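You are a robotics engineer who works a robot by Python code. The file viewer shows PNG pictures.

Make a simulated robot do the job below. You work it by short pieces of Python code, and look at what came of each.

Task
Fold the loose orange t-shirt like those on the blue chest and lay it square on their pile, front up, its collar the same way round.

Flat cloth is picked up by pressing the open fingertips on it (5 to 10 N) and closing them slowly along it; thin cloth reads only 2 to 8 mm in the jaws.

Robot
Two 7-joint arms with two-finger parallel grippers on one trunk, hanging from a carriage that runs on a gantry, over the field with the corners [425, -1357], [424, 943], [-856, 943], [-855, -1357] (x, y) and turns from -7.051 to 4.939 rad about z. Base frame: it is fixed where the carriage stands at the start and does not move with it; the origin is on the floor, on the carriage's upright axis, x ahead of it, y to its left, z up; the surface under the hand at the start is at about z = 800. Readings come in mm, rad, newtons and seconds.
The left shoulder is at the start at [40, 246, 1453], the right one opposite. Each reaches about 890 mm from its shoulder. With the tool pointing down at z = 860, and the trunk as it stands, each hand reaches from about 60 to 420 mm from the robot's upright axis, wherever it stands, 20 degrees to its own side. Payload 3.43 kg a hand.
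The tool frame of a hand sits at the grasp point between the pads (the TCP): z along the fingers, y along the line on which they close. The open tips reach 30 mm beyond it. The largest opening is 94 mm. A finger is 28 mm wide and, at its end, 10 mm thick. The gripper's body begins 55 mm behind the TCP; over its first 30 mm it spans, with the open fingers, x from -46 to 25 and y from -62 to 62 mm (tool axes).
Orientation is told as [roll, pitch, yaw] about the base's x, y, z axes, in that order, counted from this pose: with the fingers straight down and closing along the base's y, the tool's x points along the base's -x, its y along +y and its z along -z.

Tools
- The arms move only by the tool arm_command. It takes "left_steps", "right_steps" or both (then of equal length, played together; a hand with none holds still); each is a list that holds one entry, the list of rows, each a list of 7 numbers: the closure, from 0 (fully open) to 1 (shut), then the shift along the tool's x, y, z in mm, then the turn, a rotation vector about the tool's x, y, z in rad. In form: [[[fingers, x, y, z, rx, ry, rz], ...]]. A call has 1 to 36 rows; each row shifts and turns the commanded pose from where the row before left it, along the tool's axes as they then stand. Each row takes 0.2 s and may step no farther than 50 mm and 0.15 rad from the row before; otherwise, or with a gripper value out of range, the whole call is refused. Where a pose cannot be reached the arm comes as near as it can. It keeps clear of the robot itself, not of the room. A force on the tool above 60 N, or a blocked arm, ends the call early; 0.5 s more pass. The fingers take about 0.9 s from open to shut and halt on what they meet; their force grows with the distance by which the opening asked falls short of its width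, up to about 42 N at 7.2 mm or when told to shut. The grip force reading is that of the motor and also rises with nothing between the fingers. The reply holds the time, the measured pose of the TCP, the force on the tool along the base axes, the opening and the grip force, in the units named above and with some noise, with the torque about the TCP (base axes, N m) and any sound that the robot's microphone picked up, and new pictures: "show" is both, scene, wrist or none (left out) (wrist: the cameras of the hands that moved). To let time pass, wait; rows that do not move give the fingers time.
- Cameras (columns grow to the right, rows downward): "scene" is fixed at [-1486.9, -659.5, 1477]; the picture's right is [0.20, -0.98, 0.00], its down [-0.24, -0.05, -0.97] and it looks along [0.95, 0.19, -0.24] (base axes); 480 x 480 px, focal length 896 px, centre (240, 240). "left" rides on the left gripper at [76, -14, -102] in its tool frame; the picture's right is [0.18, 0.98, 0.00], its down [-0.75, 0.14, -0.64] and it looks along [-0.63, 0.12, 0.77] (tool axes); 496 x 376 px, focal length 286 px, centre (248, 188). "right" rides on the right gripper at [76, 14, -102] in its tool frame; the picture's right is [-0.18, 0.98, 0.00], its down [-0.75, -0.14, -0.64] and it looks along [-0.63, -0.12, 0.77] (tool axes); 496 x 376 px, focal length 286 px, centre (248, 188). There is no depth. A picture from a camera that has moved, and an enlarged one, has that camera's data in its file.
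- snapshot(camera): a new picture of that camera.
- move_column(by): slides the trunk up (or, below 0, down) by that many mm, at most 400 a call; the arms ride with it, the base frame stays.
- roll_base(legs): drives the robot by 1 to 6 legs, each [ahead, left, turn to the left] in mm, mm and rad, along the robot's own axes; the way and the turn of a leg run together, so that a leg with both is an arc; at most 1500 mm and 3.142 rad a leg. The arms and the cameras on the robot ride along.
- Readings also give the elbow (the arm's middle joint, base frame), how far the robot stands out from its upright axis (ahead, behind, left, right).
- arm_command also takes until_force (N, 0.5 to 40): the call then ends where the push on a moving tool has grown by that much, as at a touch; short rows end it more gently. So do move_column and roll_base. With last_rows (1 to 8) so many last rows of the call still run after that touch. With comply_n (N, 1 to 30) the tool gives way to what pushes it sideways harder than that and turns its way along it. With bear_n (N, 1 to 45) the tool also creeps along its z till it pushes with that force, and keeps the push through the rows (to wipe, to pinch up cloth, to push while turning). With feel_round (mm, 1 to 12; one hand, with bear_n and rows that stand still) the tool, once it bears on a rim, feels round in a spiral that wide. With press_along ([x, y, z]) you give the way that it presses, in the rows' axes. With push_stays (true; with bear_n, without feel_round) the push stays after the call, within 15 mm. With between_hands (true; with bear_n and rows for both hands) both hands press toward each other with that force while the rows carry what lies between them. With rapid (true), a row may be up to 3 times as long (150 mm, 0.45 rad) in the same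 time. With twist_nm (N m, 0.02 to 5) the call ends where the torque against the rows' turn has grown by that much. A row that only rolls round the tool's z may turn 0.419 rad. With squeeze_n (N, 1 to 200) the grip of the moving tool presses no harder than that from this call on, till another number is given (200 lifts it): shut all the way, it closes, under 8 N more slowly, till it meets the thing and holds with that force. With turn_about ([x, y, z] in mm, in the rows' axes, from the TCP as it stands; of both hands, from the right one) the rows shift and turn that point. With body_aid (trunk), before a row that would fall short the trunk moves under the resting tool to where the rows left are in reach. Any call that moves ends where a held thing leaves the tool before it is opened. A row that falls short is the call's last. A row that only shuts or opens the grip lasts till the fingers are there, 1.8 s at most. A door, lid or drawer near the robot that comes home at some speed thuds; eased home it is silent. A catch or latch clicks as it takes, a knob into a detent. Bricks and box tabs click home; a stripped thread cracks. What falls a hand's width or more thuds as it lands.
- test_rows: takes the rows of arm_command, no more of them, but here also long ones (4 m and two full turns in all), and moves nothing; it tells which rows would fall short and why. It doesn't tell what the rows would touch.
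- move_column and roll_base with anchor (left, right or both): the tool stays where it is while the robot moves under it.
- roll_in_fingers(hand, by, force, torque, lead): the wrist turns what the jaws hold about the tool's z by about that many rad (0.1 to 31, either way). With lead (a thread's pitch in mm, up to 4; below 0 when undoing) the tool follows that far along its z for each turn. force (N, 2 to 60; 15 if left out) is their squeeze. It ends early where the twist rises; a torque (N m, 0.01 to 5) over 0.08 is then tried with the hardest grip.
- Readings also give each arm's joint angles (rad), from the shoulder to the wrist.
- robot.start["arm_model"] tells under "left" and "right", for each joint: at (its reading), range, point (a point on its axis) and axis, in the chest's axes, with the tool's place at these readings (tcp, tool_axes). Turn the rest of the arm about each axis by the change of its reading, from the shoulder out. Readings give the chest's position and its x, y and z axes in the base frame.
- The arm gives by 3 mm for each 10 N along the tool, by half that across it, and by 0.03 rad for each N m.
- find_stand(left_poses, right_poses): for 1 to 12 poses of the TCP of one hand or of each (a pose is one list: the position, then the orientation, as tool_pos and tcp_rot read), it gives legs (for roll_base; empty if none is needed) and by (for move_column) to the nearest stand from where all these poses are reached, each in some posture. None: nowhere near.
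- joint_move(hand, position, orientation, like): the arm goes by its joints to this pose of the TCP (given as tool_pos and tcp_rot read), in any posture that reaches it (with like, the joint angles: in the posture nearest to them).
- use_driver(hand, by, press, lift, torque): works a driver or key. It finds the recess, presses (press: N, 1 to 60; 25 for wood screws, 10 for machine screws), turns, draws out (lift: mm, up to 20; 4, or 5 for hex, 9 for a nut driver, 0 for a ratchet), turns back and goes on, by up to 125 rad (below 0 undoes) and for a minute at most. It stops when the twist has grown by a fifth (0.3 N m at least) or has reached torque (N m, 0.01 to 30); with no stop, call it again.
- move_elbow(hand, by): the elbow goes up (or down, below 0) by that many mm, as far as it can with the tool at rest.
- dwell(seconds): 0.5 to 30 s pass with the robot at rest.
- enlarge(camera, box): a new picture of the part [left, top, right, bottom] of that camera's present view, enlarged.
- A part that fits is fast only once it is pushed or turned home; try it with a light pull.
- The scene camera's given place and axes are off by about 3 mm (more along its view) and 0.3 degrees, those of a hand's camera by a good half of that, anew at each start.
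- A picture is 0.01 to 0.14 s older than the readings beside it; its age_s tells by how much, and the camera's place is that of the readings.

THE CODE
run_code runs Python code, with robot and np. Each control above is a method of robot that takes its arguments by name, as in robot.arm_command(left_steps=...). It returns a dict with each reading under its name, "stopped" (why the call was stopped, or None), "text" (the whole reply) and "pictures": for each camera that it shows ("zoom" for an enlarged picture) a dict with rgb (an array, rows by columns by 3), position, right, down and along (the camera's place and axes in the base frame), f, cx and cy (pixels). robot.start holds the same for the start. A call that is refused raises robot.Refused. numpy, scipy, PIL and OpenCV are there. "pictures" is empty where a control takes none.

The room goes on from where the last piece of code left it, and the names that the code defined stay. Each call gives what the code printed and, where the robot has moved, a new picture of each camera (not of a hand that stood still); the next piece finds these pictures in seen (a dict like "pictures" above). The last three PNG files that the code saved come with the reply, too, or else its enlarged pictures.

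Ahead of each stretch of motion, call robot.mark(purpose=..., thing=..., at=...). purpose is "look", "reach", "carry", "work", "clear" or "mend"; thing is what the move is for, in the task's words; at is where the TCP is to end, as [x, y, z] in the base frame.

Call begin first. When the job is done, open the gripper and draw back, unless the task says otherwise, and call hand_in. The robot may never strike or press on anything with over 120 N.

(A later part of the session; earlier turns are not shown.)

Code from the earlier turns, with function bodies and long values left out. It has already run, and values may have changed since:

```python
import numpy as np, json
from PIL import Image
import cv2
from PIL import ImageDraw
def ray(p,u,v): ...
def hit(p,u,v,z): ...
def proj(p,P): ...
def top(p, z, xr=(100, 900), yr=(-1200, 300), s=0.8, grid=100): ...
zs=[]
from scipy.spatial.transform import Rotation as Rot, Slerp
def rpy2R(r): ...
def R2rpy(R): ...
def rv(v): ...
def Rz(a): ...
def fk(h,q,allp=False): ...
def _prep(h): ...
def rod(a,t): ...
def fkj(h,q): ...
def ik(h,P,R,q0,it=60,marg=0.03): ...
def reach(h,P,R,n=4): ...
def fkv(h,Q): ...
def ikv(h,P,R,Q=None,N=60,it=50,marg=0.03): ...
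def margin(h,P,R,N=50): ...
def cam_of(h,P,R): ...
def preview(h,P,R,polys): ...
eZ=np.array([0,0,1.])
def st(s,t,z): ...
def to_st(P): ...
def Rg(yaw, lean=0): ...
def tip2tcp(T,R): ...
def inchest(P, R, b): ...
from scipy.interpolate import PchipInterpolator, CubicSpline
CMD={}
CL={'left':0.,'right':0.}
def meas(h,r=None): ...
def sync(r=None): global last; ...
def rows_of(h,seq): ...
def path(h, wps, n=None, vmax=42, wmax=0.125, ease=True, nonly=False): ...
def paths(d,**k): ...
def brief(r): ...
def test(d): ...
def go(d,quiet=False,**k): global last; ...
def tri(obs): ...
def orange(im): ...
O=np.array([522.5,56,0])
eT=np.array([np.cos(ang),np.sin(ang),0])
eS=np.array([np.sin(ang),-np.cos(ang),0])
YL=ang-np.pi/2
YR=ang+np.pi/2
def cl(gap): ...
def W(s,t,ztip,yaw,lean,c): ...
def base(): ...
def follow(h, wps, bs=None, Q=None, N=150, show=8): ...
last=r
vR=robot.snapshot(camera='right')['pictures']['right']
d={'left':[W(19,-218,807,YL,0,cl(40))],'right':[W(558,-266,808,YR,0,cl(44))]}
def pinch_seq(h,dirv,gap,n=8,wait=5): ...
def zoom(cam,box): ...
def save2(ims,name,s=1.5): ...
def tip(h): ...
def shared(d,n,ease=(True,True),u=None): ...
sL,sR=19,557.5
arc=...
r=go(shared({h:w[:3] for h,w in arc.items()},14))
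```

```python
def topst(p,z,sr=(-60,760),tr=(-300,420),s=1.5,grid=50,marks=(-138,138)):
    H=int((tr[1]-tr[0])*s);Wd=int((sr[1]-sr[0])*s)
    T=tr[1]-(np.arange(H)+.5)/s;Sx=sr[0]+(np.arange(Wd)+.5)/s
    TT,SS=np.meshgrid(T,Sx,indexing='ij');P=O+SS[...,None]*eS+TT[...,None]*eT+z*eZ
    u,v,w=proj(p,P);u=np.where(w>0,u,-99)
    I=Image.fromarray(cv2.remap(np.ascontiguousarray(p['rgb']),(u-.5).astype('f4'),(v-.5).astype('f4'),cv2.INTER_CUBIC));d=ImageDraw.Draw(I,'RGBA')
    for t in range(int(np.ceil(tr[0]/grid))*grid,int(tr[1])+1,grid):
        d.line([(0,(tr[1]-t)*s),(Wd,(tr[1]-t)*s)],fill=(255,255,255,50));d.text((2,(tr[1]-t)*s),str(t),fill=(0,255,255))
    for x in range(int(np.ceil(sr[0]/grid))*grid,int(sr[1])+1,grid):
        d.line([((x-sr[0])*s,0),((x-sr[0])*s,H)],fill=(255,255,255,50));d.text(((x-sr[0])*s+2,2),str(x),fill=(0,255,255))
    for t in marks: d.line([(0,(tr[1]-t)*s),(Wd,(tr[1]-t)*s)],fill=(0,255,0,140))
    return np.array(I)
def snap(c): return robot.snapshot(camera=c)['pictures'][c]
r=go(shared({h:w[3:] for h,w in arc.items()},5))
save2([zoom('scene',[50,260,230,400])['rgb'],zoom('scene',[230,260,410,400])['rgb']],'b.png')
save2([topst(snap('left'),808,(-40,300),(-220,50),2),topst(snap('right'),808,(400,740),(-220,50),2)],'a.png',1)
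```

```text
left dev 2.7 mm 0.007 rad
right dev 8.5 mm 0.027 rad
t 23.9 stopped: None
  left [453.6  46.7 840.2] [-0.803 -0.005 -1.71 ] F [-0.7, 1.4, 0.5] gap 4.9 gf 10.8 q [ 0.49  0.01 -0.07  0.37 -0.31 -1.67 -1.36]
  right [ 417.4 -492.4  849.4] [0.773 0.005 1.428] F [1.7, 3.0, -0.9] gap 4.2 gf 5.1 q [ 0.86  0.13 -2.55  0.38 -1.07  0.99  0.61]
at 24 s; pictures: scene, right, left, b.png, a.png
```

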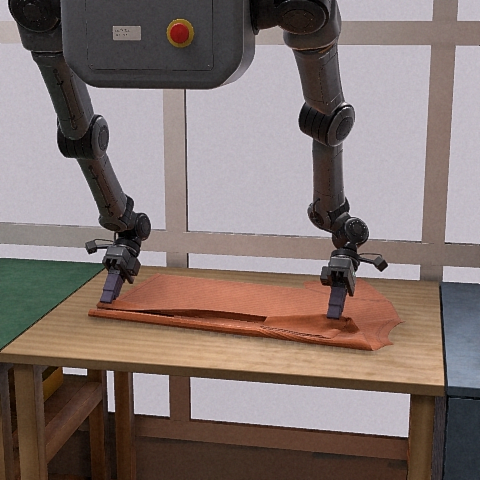

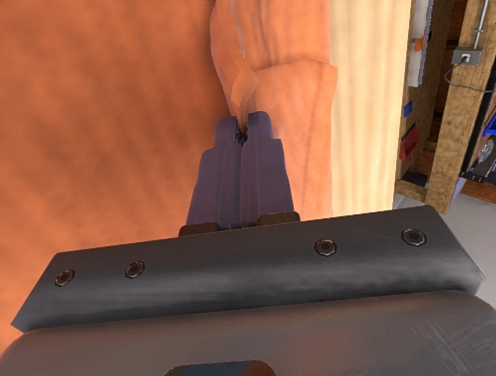

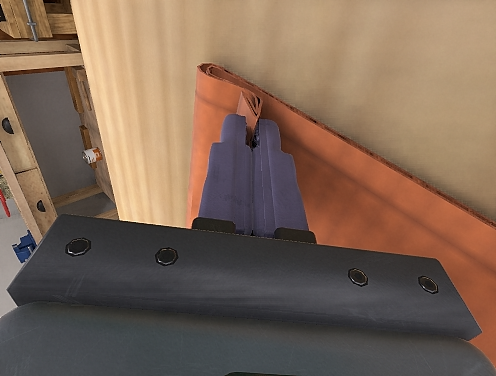

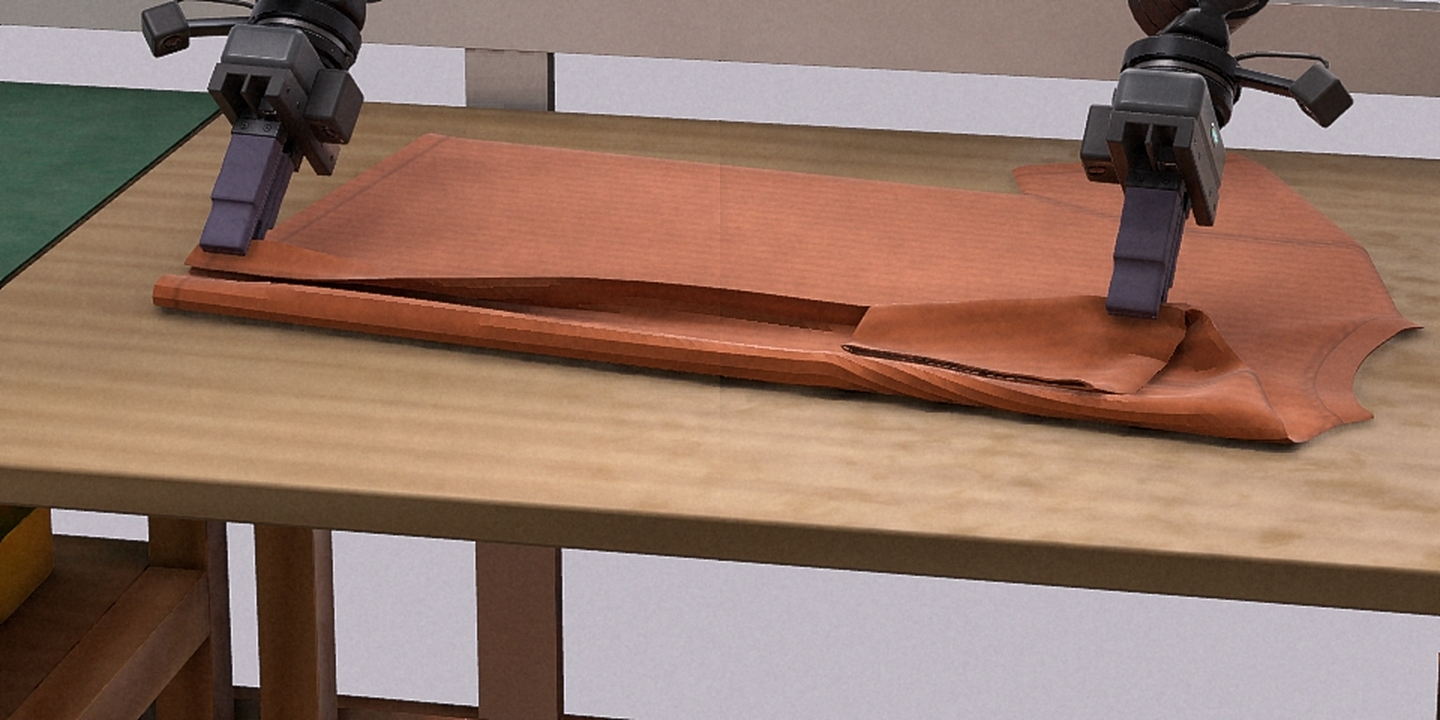

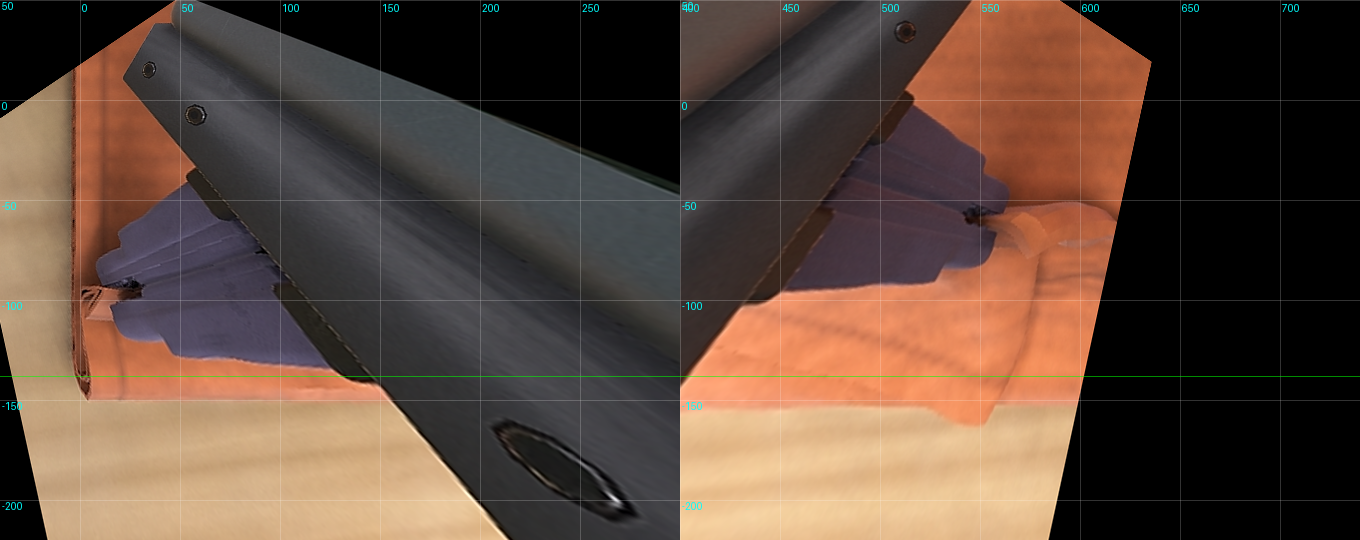

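```python
robot.mark(purpose='work',thing='fold the near side of the orange t-shirt in',at=(meas('right')[0]+27*eT).round().tolist())
r=robot.roll_base(legs=[[26.7,-3.9,0]]);sync(r);brief(r)
print(to_st(tip('left')),to_st(tip('right')))
save2([zoom('scene',[50,260,230,400])['rgb'],zoom('scene',[230,260,410,400])['rgb']],'b.png')
save2([topst(snap('left'),808,(-40,300),(-220,50),2),topst(snap('right'),808,(400,740),(-220,50),2)],'a.png',1)
```

```text
t 25.2 stopped: None
  left [480.4  43.4 839.9] [-0.803 -0.004 -1.71 ] F [-1.5, 2.5, -0.3] gap 4.6 gf 10.2 q [ 0.5   0.01 -0.07  0.36 -0.3  -1.66 -1.36]
  right [ 443.6 -496.1  849.3] [0.771 0.005 1.429] F [-0.2, 2.2, -0.7] gap 4.2 gf 5.4 q [ 0.86  0.13 -2.54  0.38 -1.07  0.99  0.61]
[ 18.63647585 -61.45743359 819.06362142] [557.84169752 -20.31860091 827.78384369]
at 26 s; pictures: scene, right, left, b.png, a.png
```

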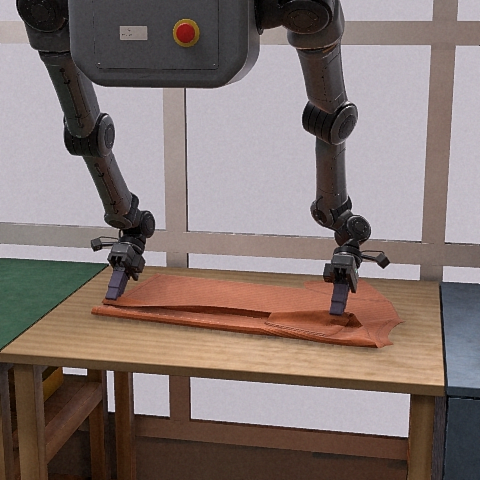

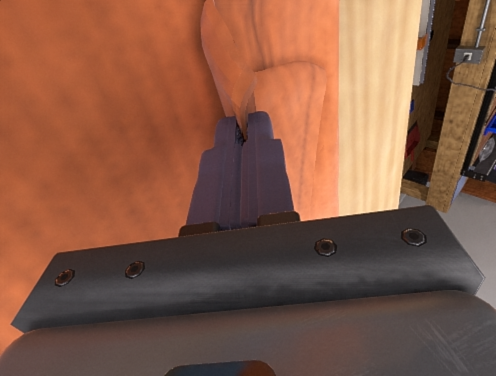

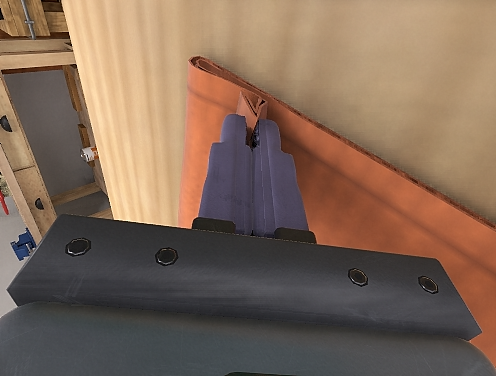

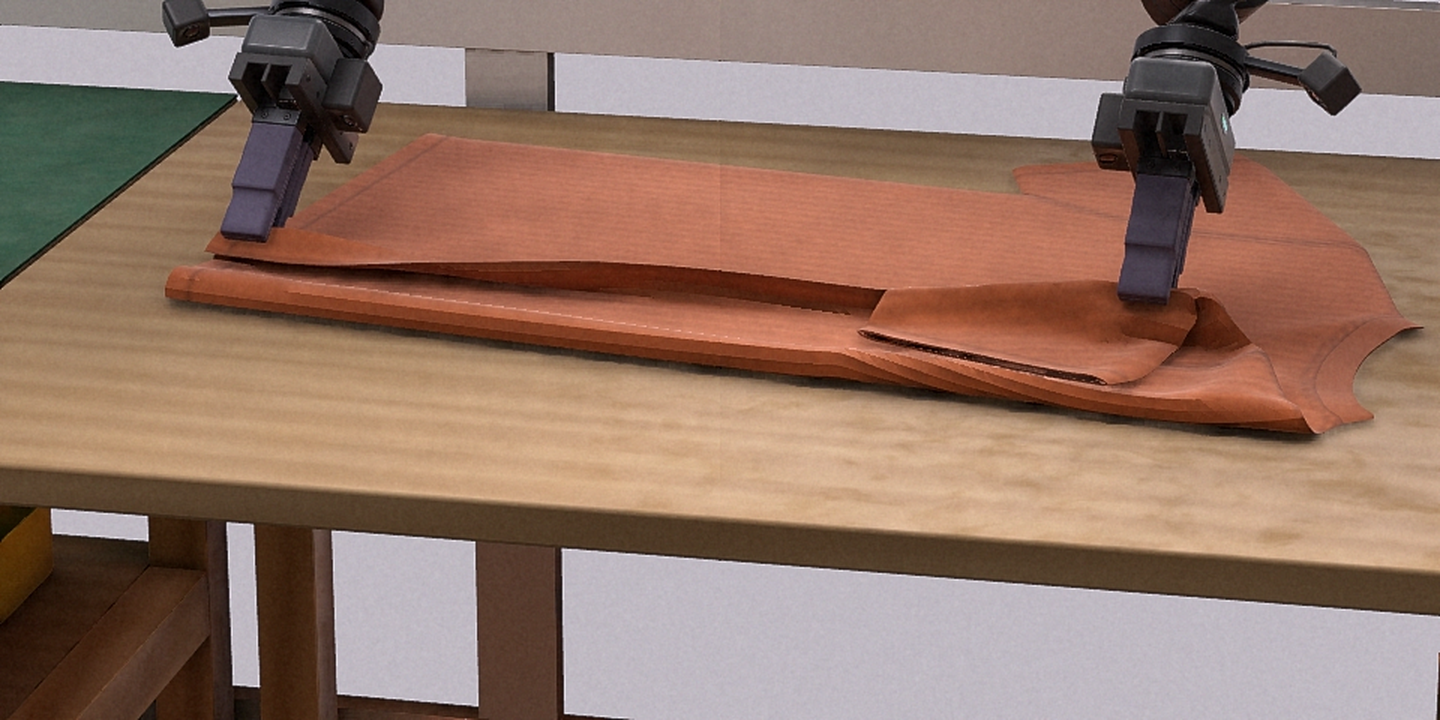

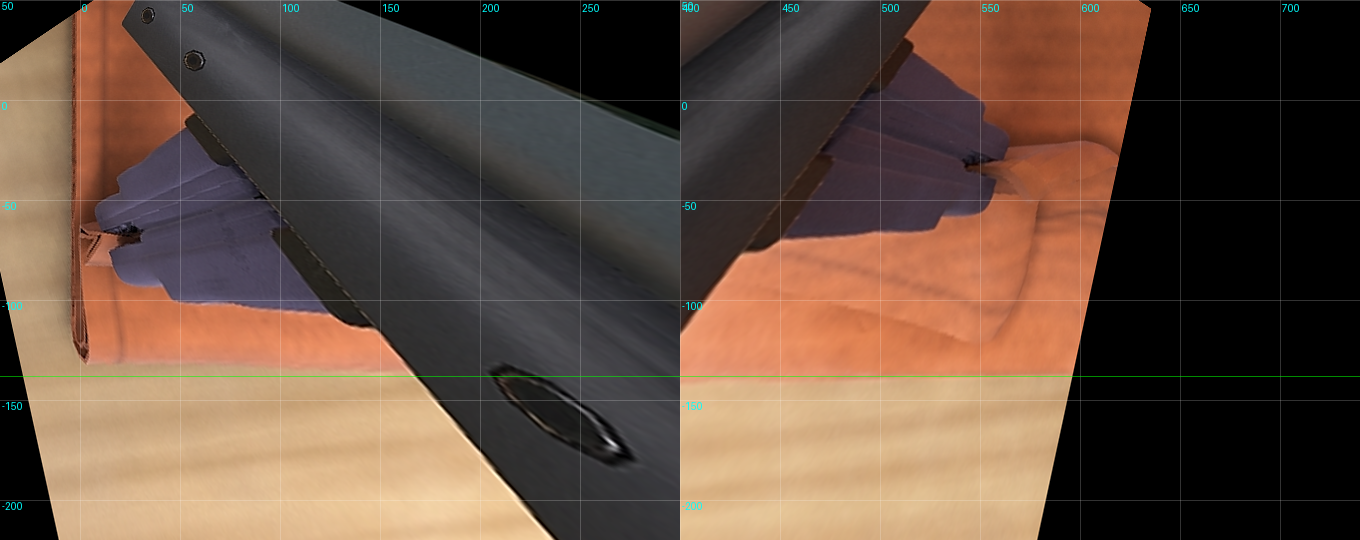

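```python
def release(h,dirv,gap,n=4):
    # open while the finger on the side opposite to dirv stays in place
    P,R=CMD[h];y=R[:,1]*np.sign(R[:,1]@dirv);g0=last[h+'_finger_gap']
    return [(P+y*(gap-g0)/2*min(1,k/n),R,cl(g0+(gap-g0)*min(1,(k+1)/n))) for k in range(n+1)]
def chain(h,seq,wps,**k):
    sv=CMD[h],CL[h];CMD[h]=seq[-1][:2];CL[h]=seq[-1][2]
    out=seq+path(h,wps,**k);CMD[h],CL[h]=sv;return out
d={'left':chain('left',release('left',-eT,40),[W(19,-55,870,YL,.6,cl(40)),W(19,-10,960,YL,0,cl(40))],n=11),
   'right':chain('right',release('right',-eT,44),[W(558,-20,880,YR,.55,cl(44)),W(558,10,960,YR,0,cl(40))],n=11)}
robot.mark(purpose='clear',thing='near side of the orange t-shirt',at=d['right'][-1][0].round().tolist())
if 'every row' in test(d)['text']:
    r=go(d)
    save2([zoom('scene',[50,260,230,400])['rgb'],zoom('scene',[230,260,410,400])['rgb']],'b.png')
    save2([topst(snap('left'),810,(-40,300),(-220,150),2),topst(snap('right'),810,(350,740),(-220,150),2)],'a.png',1)
```

```text
every row is in reach
left dev 0.5 mm 0.006 rad
right dev 0.4 mm 0.002 rad
t 34.1 stopped: None
  left [509.6  38.5 989.6] [ 0.     0.005 -1.717] F [-1.7, 0.7, -3.3] gap 39.9 gf 0.0 q [-0.14 -0.09  0.17  1.82 -0.65 -1.69 -1.25]
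  right [ 452.5 -497.7  990.1] [0.    0.002 1.428] F [-1.0, 1.0, 0.4] gap 40.7 gf 0.0 q [ 1.09  1.03 -1.89  1.94 -0.94 -0.48  0.94]
at 34 s; pictures: scene, right, left, b.png, a.png
```

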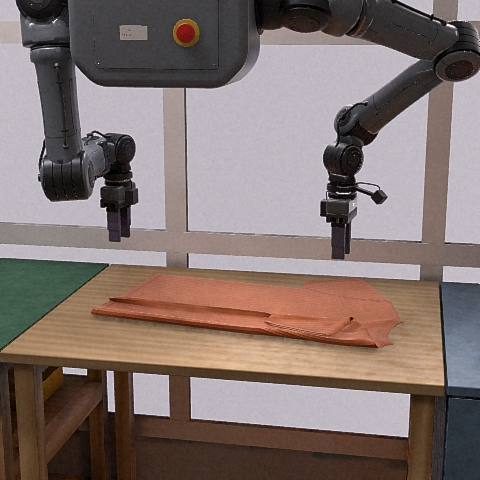

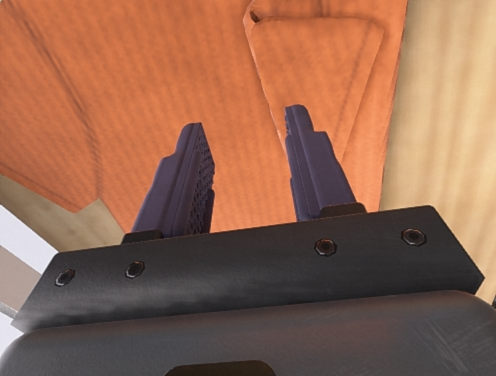

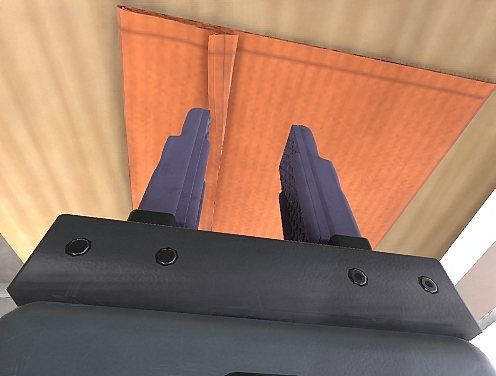

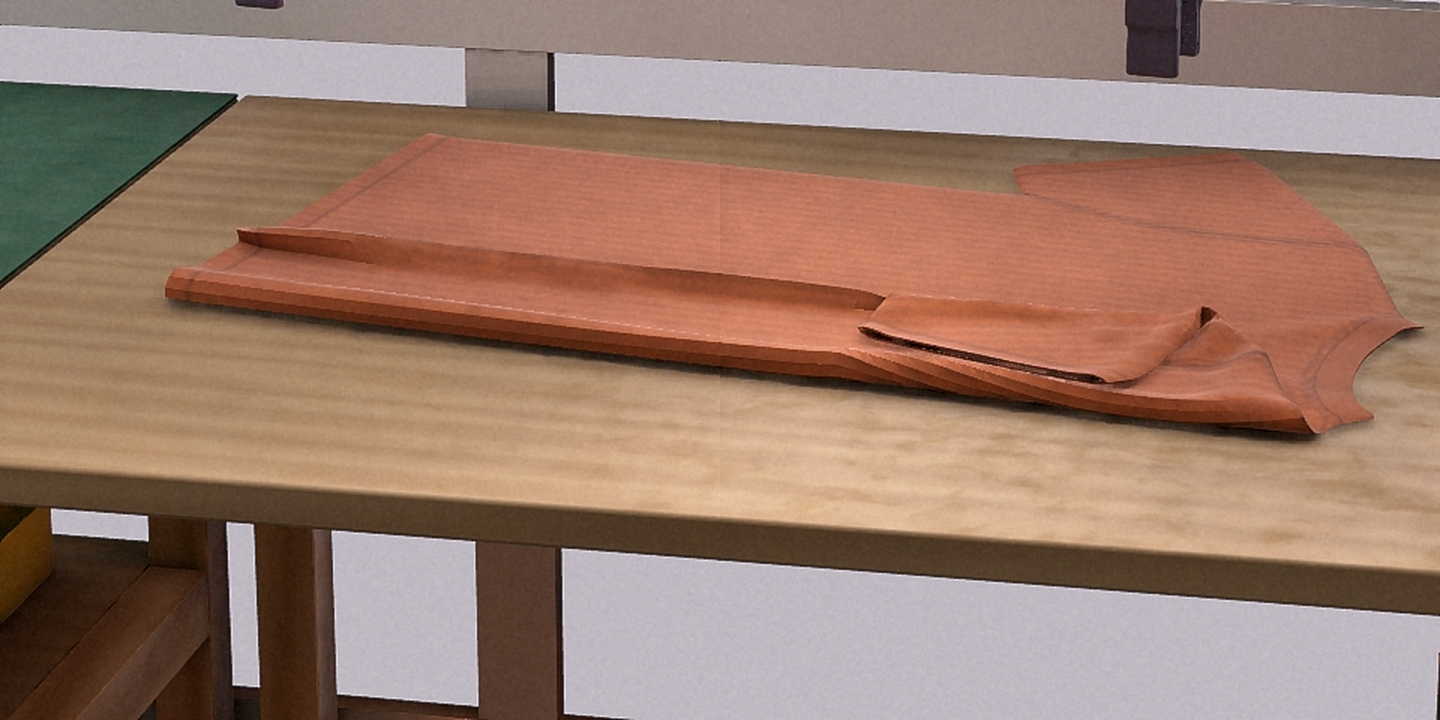

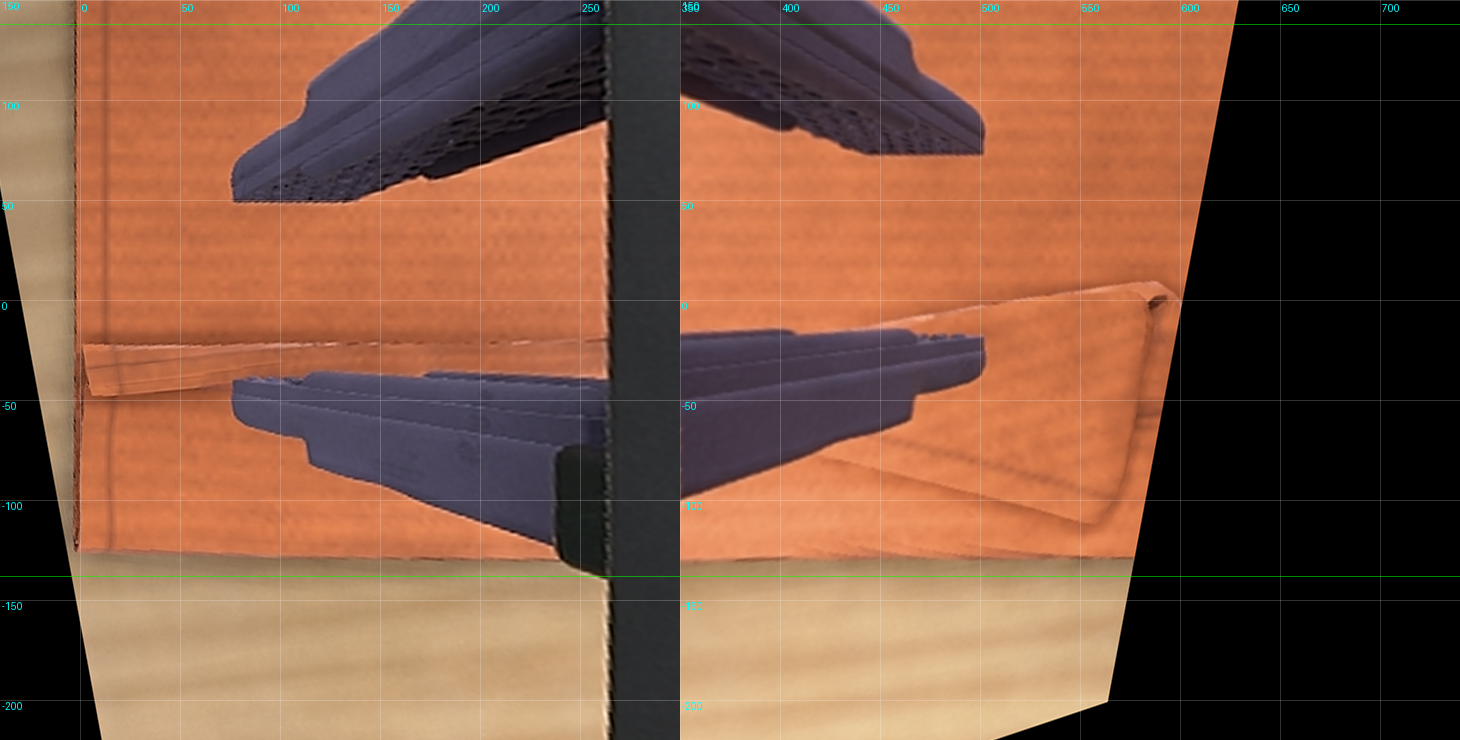

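```python
q1=zoom('scene',[255,290,335,370]);q2=zoom('scene',[315,290,395,370]);q3=zoom('right',[225,0,425,152]);q4=zoom('left',[170,10,290,100]);q5=zoom('scene',[85,270,165,350])
save2([q1['rgb'],q2['rgb']],'a.png');save2([q3['rgb'],q4['rgb']],'b.png');save2([q5['rgb']],'c.png')
```

```text
at 34 s; pictures: a.png, b.png, c.png
```

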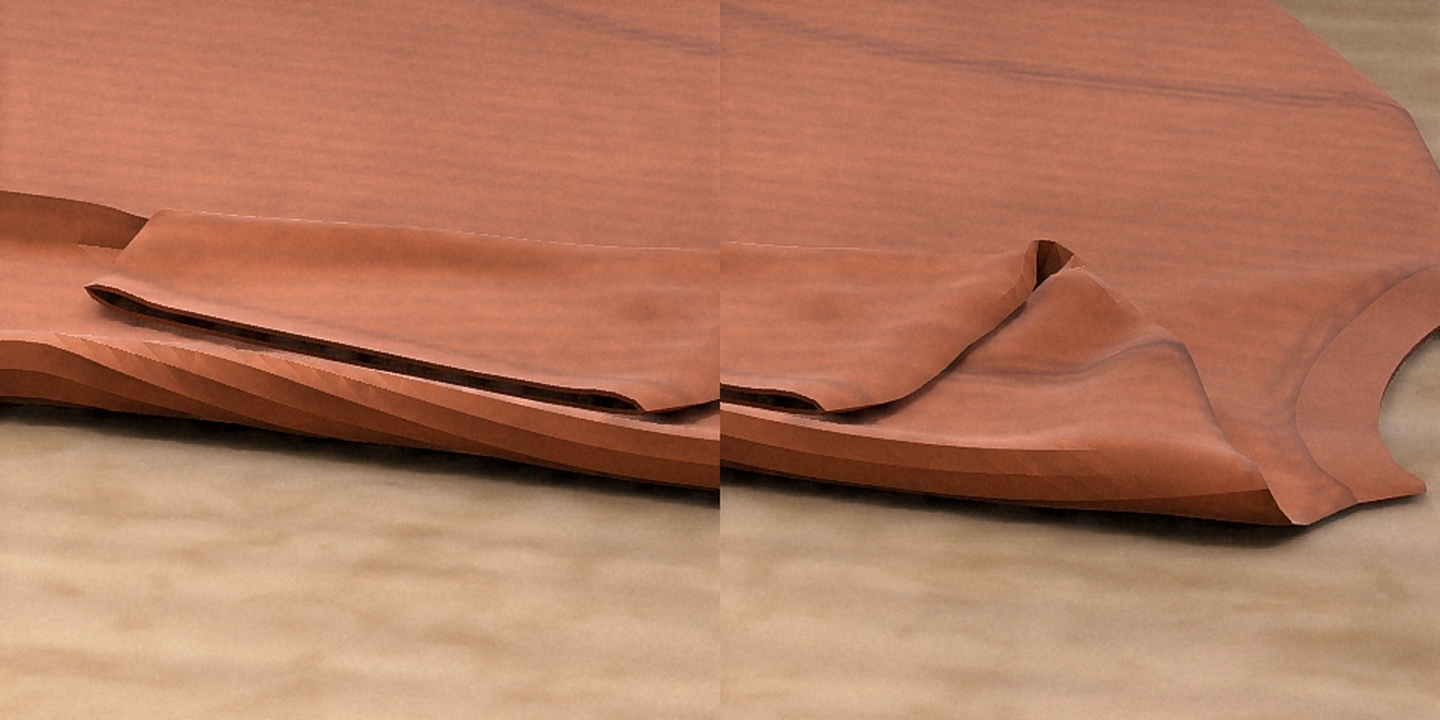

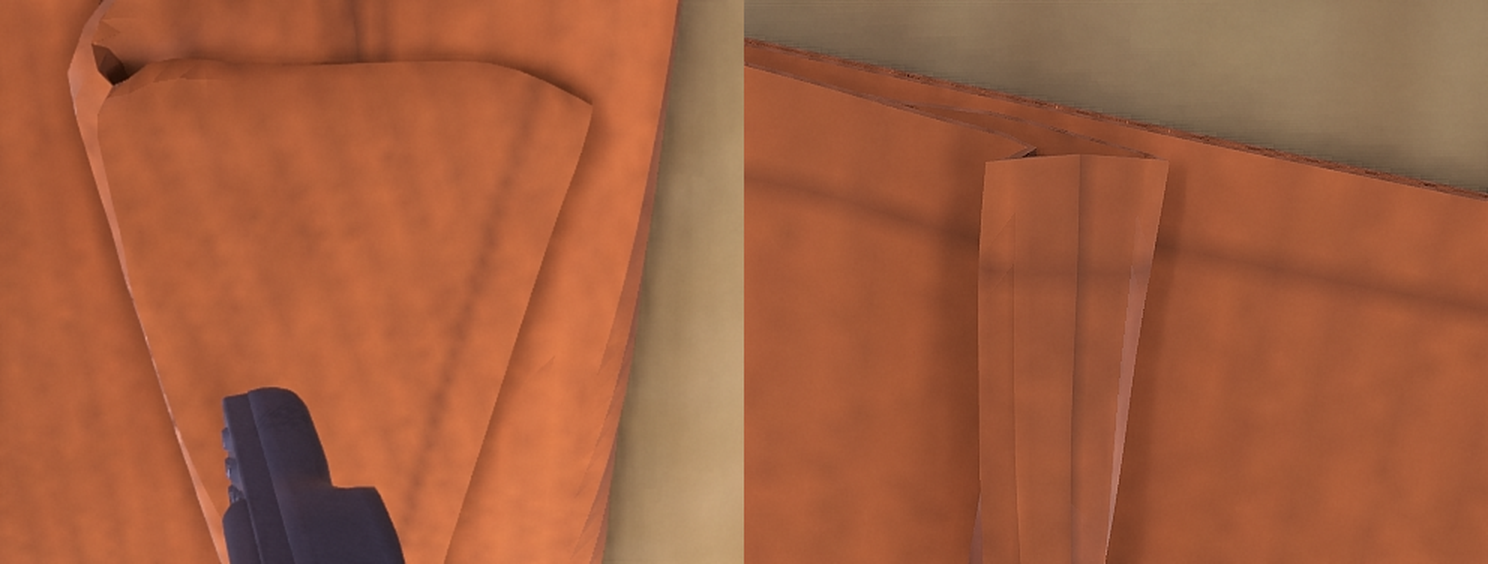

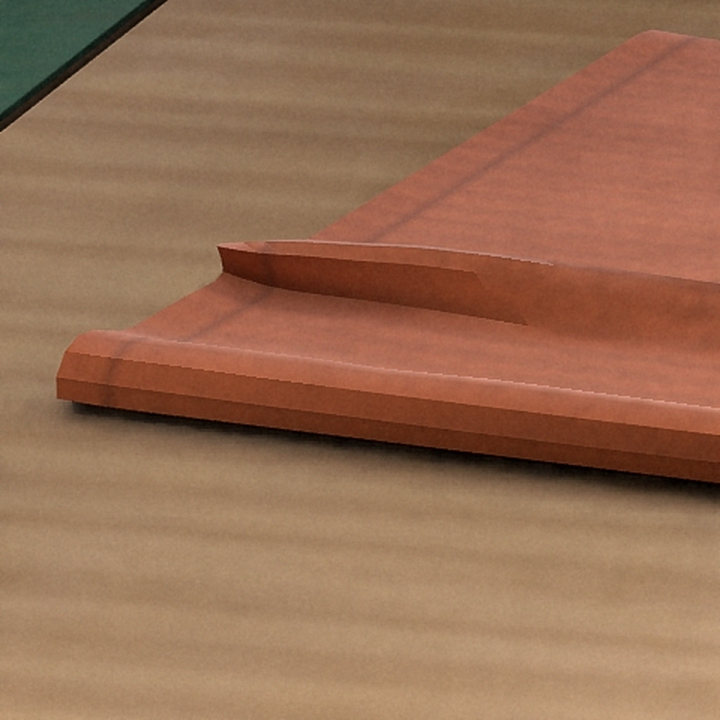

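```python
def tst(obs):
    X,e=tri(obs);return to_st(X).round(1),e
# scene camera bias, from points known by the hand cameras
ref=[(np.array([278,93,802.]),zs[0],77,243),(np.array([765,23,803.]),zs[0],352,69),(np.array([334,-612,804.]),zs[2],1163-960,285),(np.array([515,-637,804.]),zs[2],1203-960,205),(np.array([639,-610,803.]),zs[2],1176-960,153),(np.array([712,-391,803.]),zs[1],858-480,112)]
res=np.array([[(u-proj(p,P)[0])/p['f'],(v-proj(p,P)[1])/p['f']] for P,p,u,v in ref]);print((res*1900).round(1));SB=res.mean(0)
def fix(p):
    p=dict(p);p['cx']=p['cx']+SB[0]*p['f'];p['cy']=p['cy']+SB[1]*p['f'];return p
print('tip',tst([(fix(q1),643/1.5,410/1.5),(q3,591/1.5,103/1.5)]))
print('bump',tst([(fix(q2),(1040-720)/1.5,241/1.5),(q3,93/1.5,46/1.5)]))
print('hem lip',tst([(fix(q5),219/1.5,245/1.5),(q4,(1167-744)/1.5,161/1.5)]))
for z in (815,820,825): print('inner corner',to_st(hit(fix(q1),86/1.5,287/1.5,z)).round(0),'shoulder corner',to_st(hit(fix(q2),(1297-720)/1.5,524/1.5,z-10)).round(0))
```

```text
[[ 2.4  1.2]
 [-0.4  1.8]
 [ 0.8  4.2]
 [-0.9  3.5]
 [ 0.9  1.6]
 [-0.9  1.7]]
tip (array([ 560. , -110.3,  813.9]), [0.7, 0.7])
bump (array([590.6,   1.4, 823.5]), [4.1, 4.1])
hem lip (array([ -3.2, -24.4, 815.9]), [3.9, 3.9])
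inner corner [407. -73. 815.] shoulder corner [ 676. -124.  805.]
inner corner [412. -86. 820.] shoulder corner [ 679. -137.  810.]
inner corner [ 416. -100.  825.] shoulder corner [ 681. -150.  815.]
at 34 s; pictures: none, as the robot has not moved
```

```python
mend=[W(503,-83,830,YR-0.22,0,.6),W(507,-65,808,YR-0.22,0,1),W(499,0,870,YR-0.18,0.35,1),W(491,62,820,YR-0.14,0.7,1),W(491,70,900,YR,0.2,.5)]
farR=[W(527,352,880,YR,0,.5),W(527,335,803,YR,0,1),W(527,140,970,YR,-0.4,1),W(527,-60,825,YR,-0.8,1),W(527,-80,900,YR,-0.5,1)]
farL=[W(19,217,880,YL,0,.5),W(19,199,803,YL,0,1),W(19,140,855,YL,-0.4,1),W(19,75,820,YL,-0.8,1),W(19,50,900,YL,-0.5,1)]
print([w[0].round() for w in farR],[w[0].round() for w in farL])
for b in [(260,-240,0,1513),(300,-240,0,1513),(340,-240,0,1513),(300,-240,0,1460)]:
    print(b)
    for h,ws in (('right',mend),('right',farR),('left',farL)):
        print('  ',h,np.round([margin(h,*inchest(w[0],w[1],b),N=40) for w in ws],2))
```

```text
[array([ 796., -516.,  910.]), array([ 779., -513.,  833.]), array([ 574., -484.,  998.]), array([ 367., -454.,  846.]), array([ 354., -452.,  926.])] [array([735.,   6., 910.]), array([717.,   9., 833.]), array([647.,  19., 883.]), array([573.,  30., 841.]), array([555.,  32., 926.])]
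(260, -240, 0, 1513)
   right [0.67 0.77 0.47 0.33 0.53]
   right [0.58 0.51 0.4  0.4  0.41]
   left [0.51 0.67 0.92 0.96 0.6 ]
(300, -240, 0, 1513)
   right [0.65 0.74 0.55 0.38 0.51]
   right [0.57 0.69 0.33 0.37 0.3 ]
   left [0.55 0.68 0.83 0.87 0.56]
(340, -240, 0, 1513)
   right [0.65 0.73 0.48 0.43 0.51]
   right [0.54 0.68 0.28 0.42 0.37]
   left [0.53 0.7  0.76 0.75 0.52]
(300, -240, 0, 1460)
   right [0.46 0.54 0.46 0.27 0.46]
   right [0.48 0.59 0.18 0.37 0.1 ]
   left [0.54 0.62 0.65 0.8  0.37]
at 34 s; pictures: none, as the robot has not moved
```

```python
robot.mark(purpose='mend',thing='doubled-back near sleeve of the orange t-shirt',at=W(503,-83,835,YR-0.22,0,.6)[0].round().tolist())
b=base();r=robot.roll_base(legs=[[300-b[0],-240-b[1],0]],anchor='right');sync(r);brief(r);print(base())
test({'right':mend+farR})
d=paths({'right':[W(503,-83,838,YR-0.22,0,cl(40))]})
r=go(d)
q3=zoom('right',[130,0,400,205]);q1=zoom('scene',[260,290,360,370])
save2([q3['rgb'],q1['rgb']],'a.png')
save2([topst(snap('right'),813,(380,620),(-180,60),3,grid=20),topst(snap('left'),803,(-20,220),(60,300),3,grid=20)],'b.png',1)
```

```text
t 38.0 stopped: None
  left [668.7  -1.6 990.2] [-0.002  0.004 -1.716] F [-3.0, -0.5, -0.4] gap 39.9 gf 0.0 q [-0.14 -0.1   0.17  1.82 -0.65 -1.7  -1.25]
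  right [ 450.4 -497.6  990.2] [0.002 0.    1.429] F [-1.4, -1.4, -0.5] gap 40.7 gf 0.0 q [ 0.9   1.09 -2.05  2.26 -0.76 -0.86  1.01]
(297.5, -239.6, np.float64(0.005499944542673213), 1513.0)
every row is in reach
right dev 0.9 mm 0.005 rad
t 39.6 stopped: None
  left [668.8  -1.6 990.3] [-0.002  0.005 -1.716] F [-1.6, 0.0, -1.6] gap 39.9 gf 0.1 q [-0.14 -0.1   0.17  1.82 -0.65 -1.7  -1.25]
  right [ 368.2 -430.5  867.4] [-0.004  0.002  1.206] F [0.2, 1.4, 1.3] gap 40.7 gf 0.1 q [ 0.57  0.74 -2.13  1.89 -0.28 -0.98  1.  ]
at 40 s; pictures: scene, right, left, a.png, b.png
```

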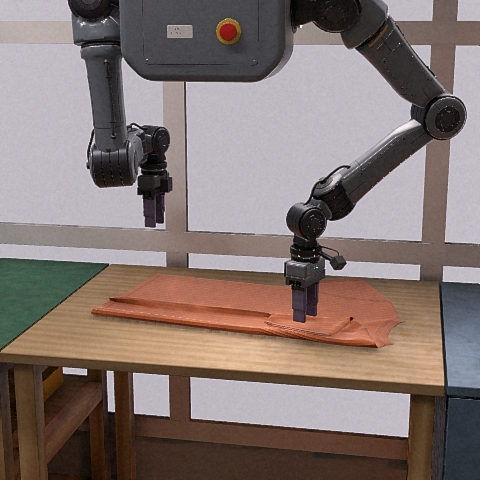

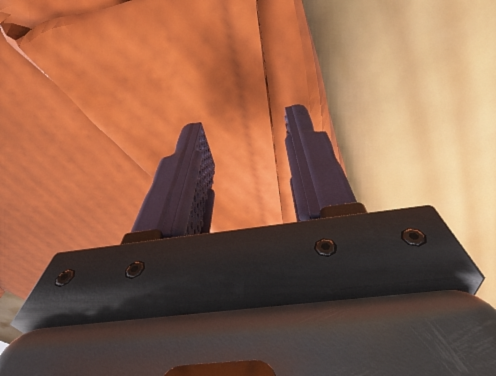

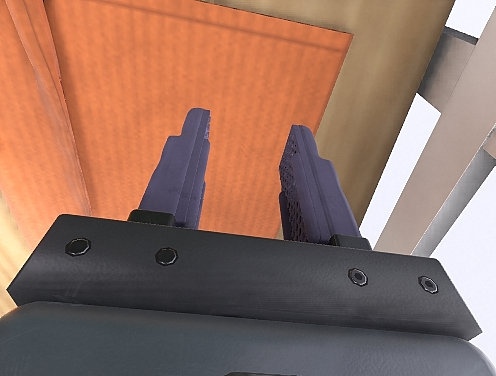

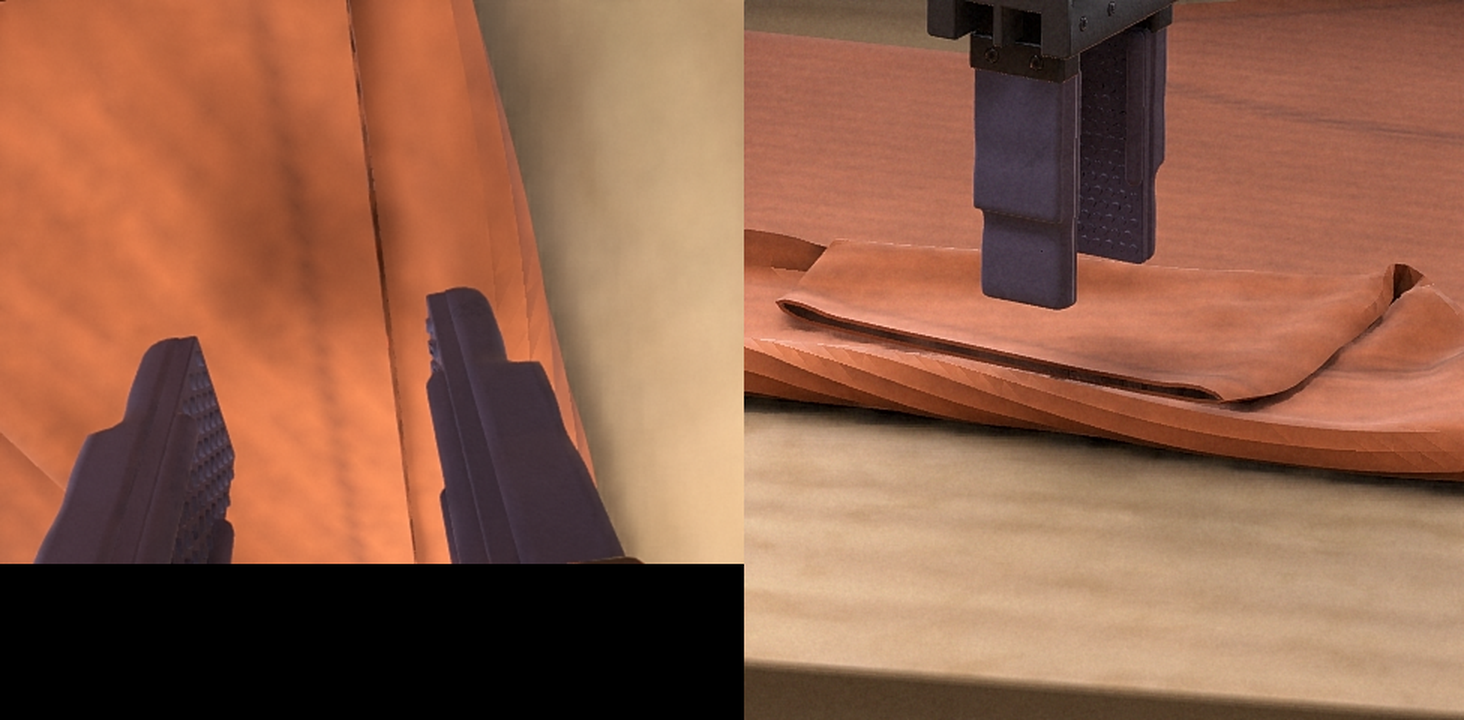

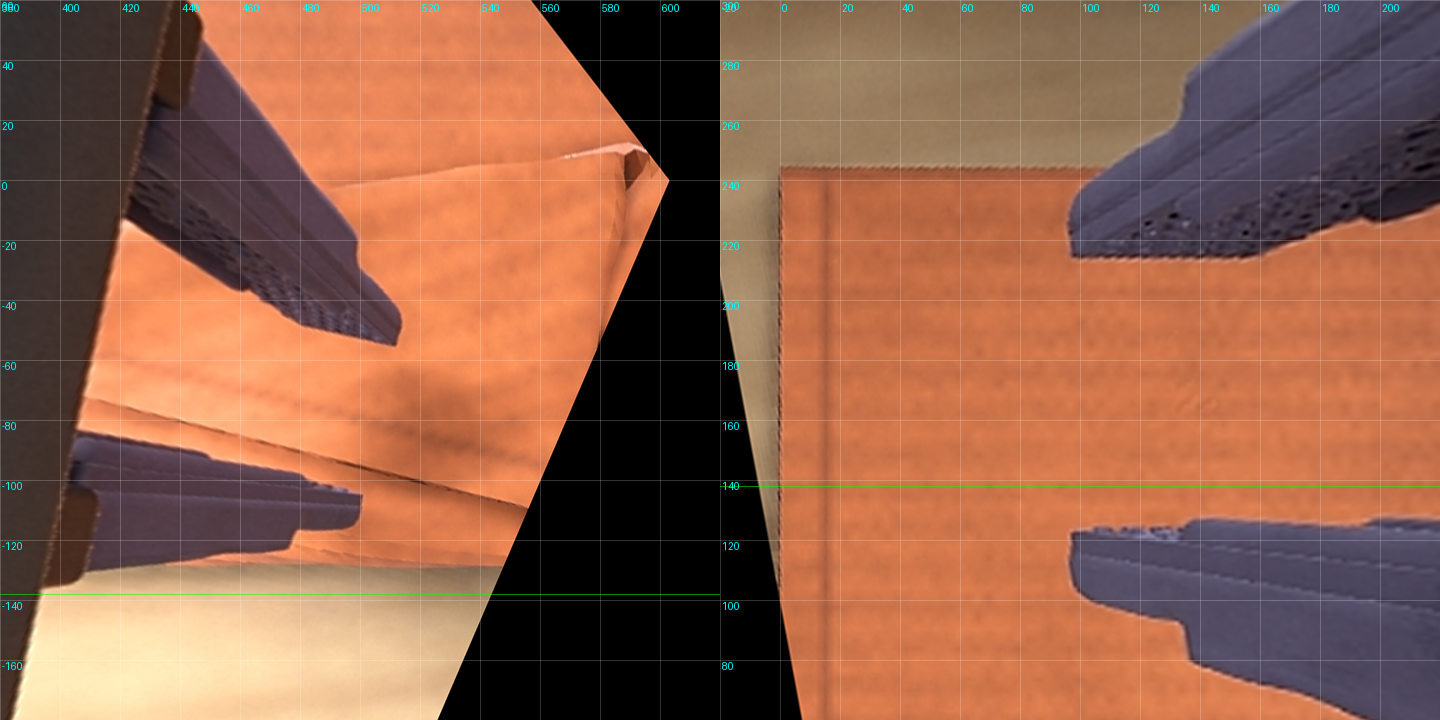

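```python
r=go(paths({'right':[W(503,-82,808.0,YR-0.22,0,cl(40))]},vmax=15))
q3=zoom('right',[150,50,350,202]);q1=zoom('scene',[270,300,350,370])
save2([q3['rgb'],q1['rgb']],'a.png')
```

```text
right dev 0.7 mm 0.002 rad
t 41.0 stopped: None
  left [668.9  -1.7 990.3] [-0.002  0.004 -1.716] F [-1.8, 0.2, -1.7] gap 39.9 gf 0.1 q [-0.14 -0.1   0.17  1.82 -0.65 -1.7  -1.25]
  right [ 370.2 -430.5  838.2] [-0.002  0.     1.208] F [-0.9, 1.0, 1.3] gap 37.6 gf 0.4 q [ 0.54  0.7  -2.13  1.78 -0.23 -0.92  0.98]
at 41 s; pictures: scene, right, a.png
```

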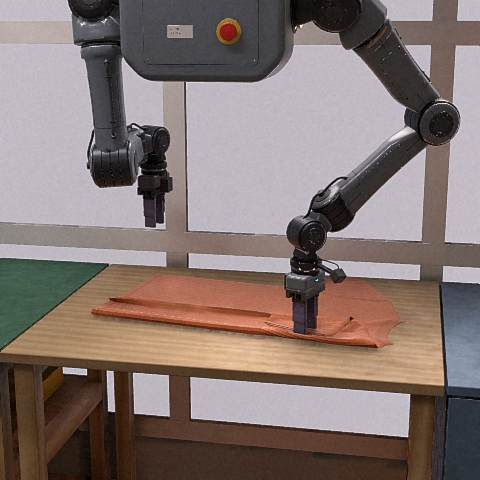

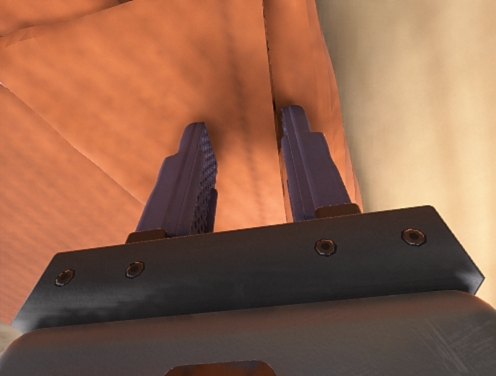

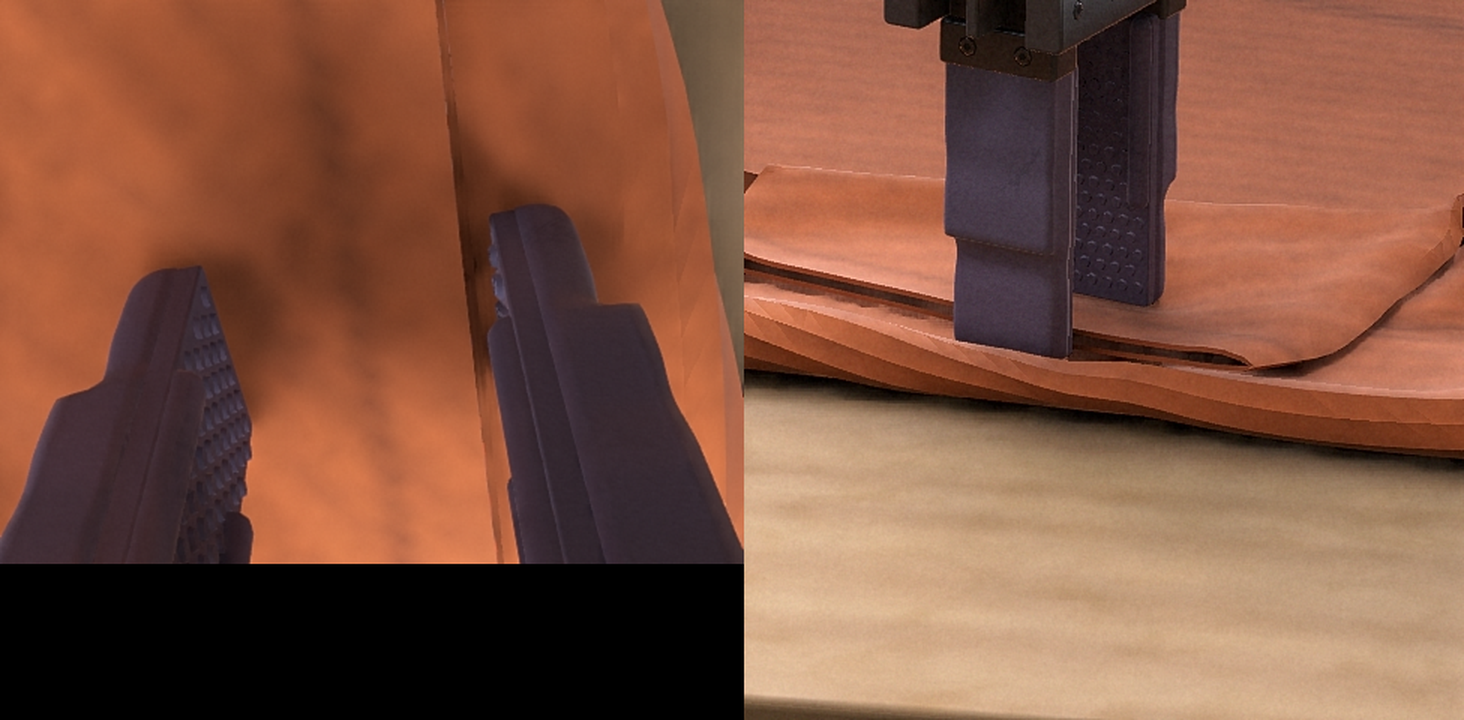

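```python
nrm=0.218*eS+0.976*eT
seq=[(p-1.3*eZ,R,c) for p,R,c in pinch_seq('right',nrm,37.6,wait=2)]
r=go({'right':seq})
q3=zoom('right',[150,50,350,202]);q1=zoom('scene',[270,300,350,370])
save2([q3['rgb'],q1['rgb']],'a.png')
```

```text
right dev 0.6 mm 0.003 rad
t 43.9 stopped: None
  left [668.7  -1.7 990.2] [-0.002  0.004 -1.716] F [-1.4, 0.5, -1.5] gap 39.9 gf 0.1 q [-0.14 -0.1   0.17  1.83 -0.65 -1.7  -1.25]
  right [ 384.5 -435.8  837.1] [0.002 0.002 1.209] F [-2.9, 0.6, 4.8] gap 6.5 gf 11.8 q [ 0.57  0.71 -2.12  1.77 -0.28 -0.89  1.  ]
at 44 s; pictures: scene, right, a.png
```

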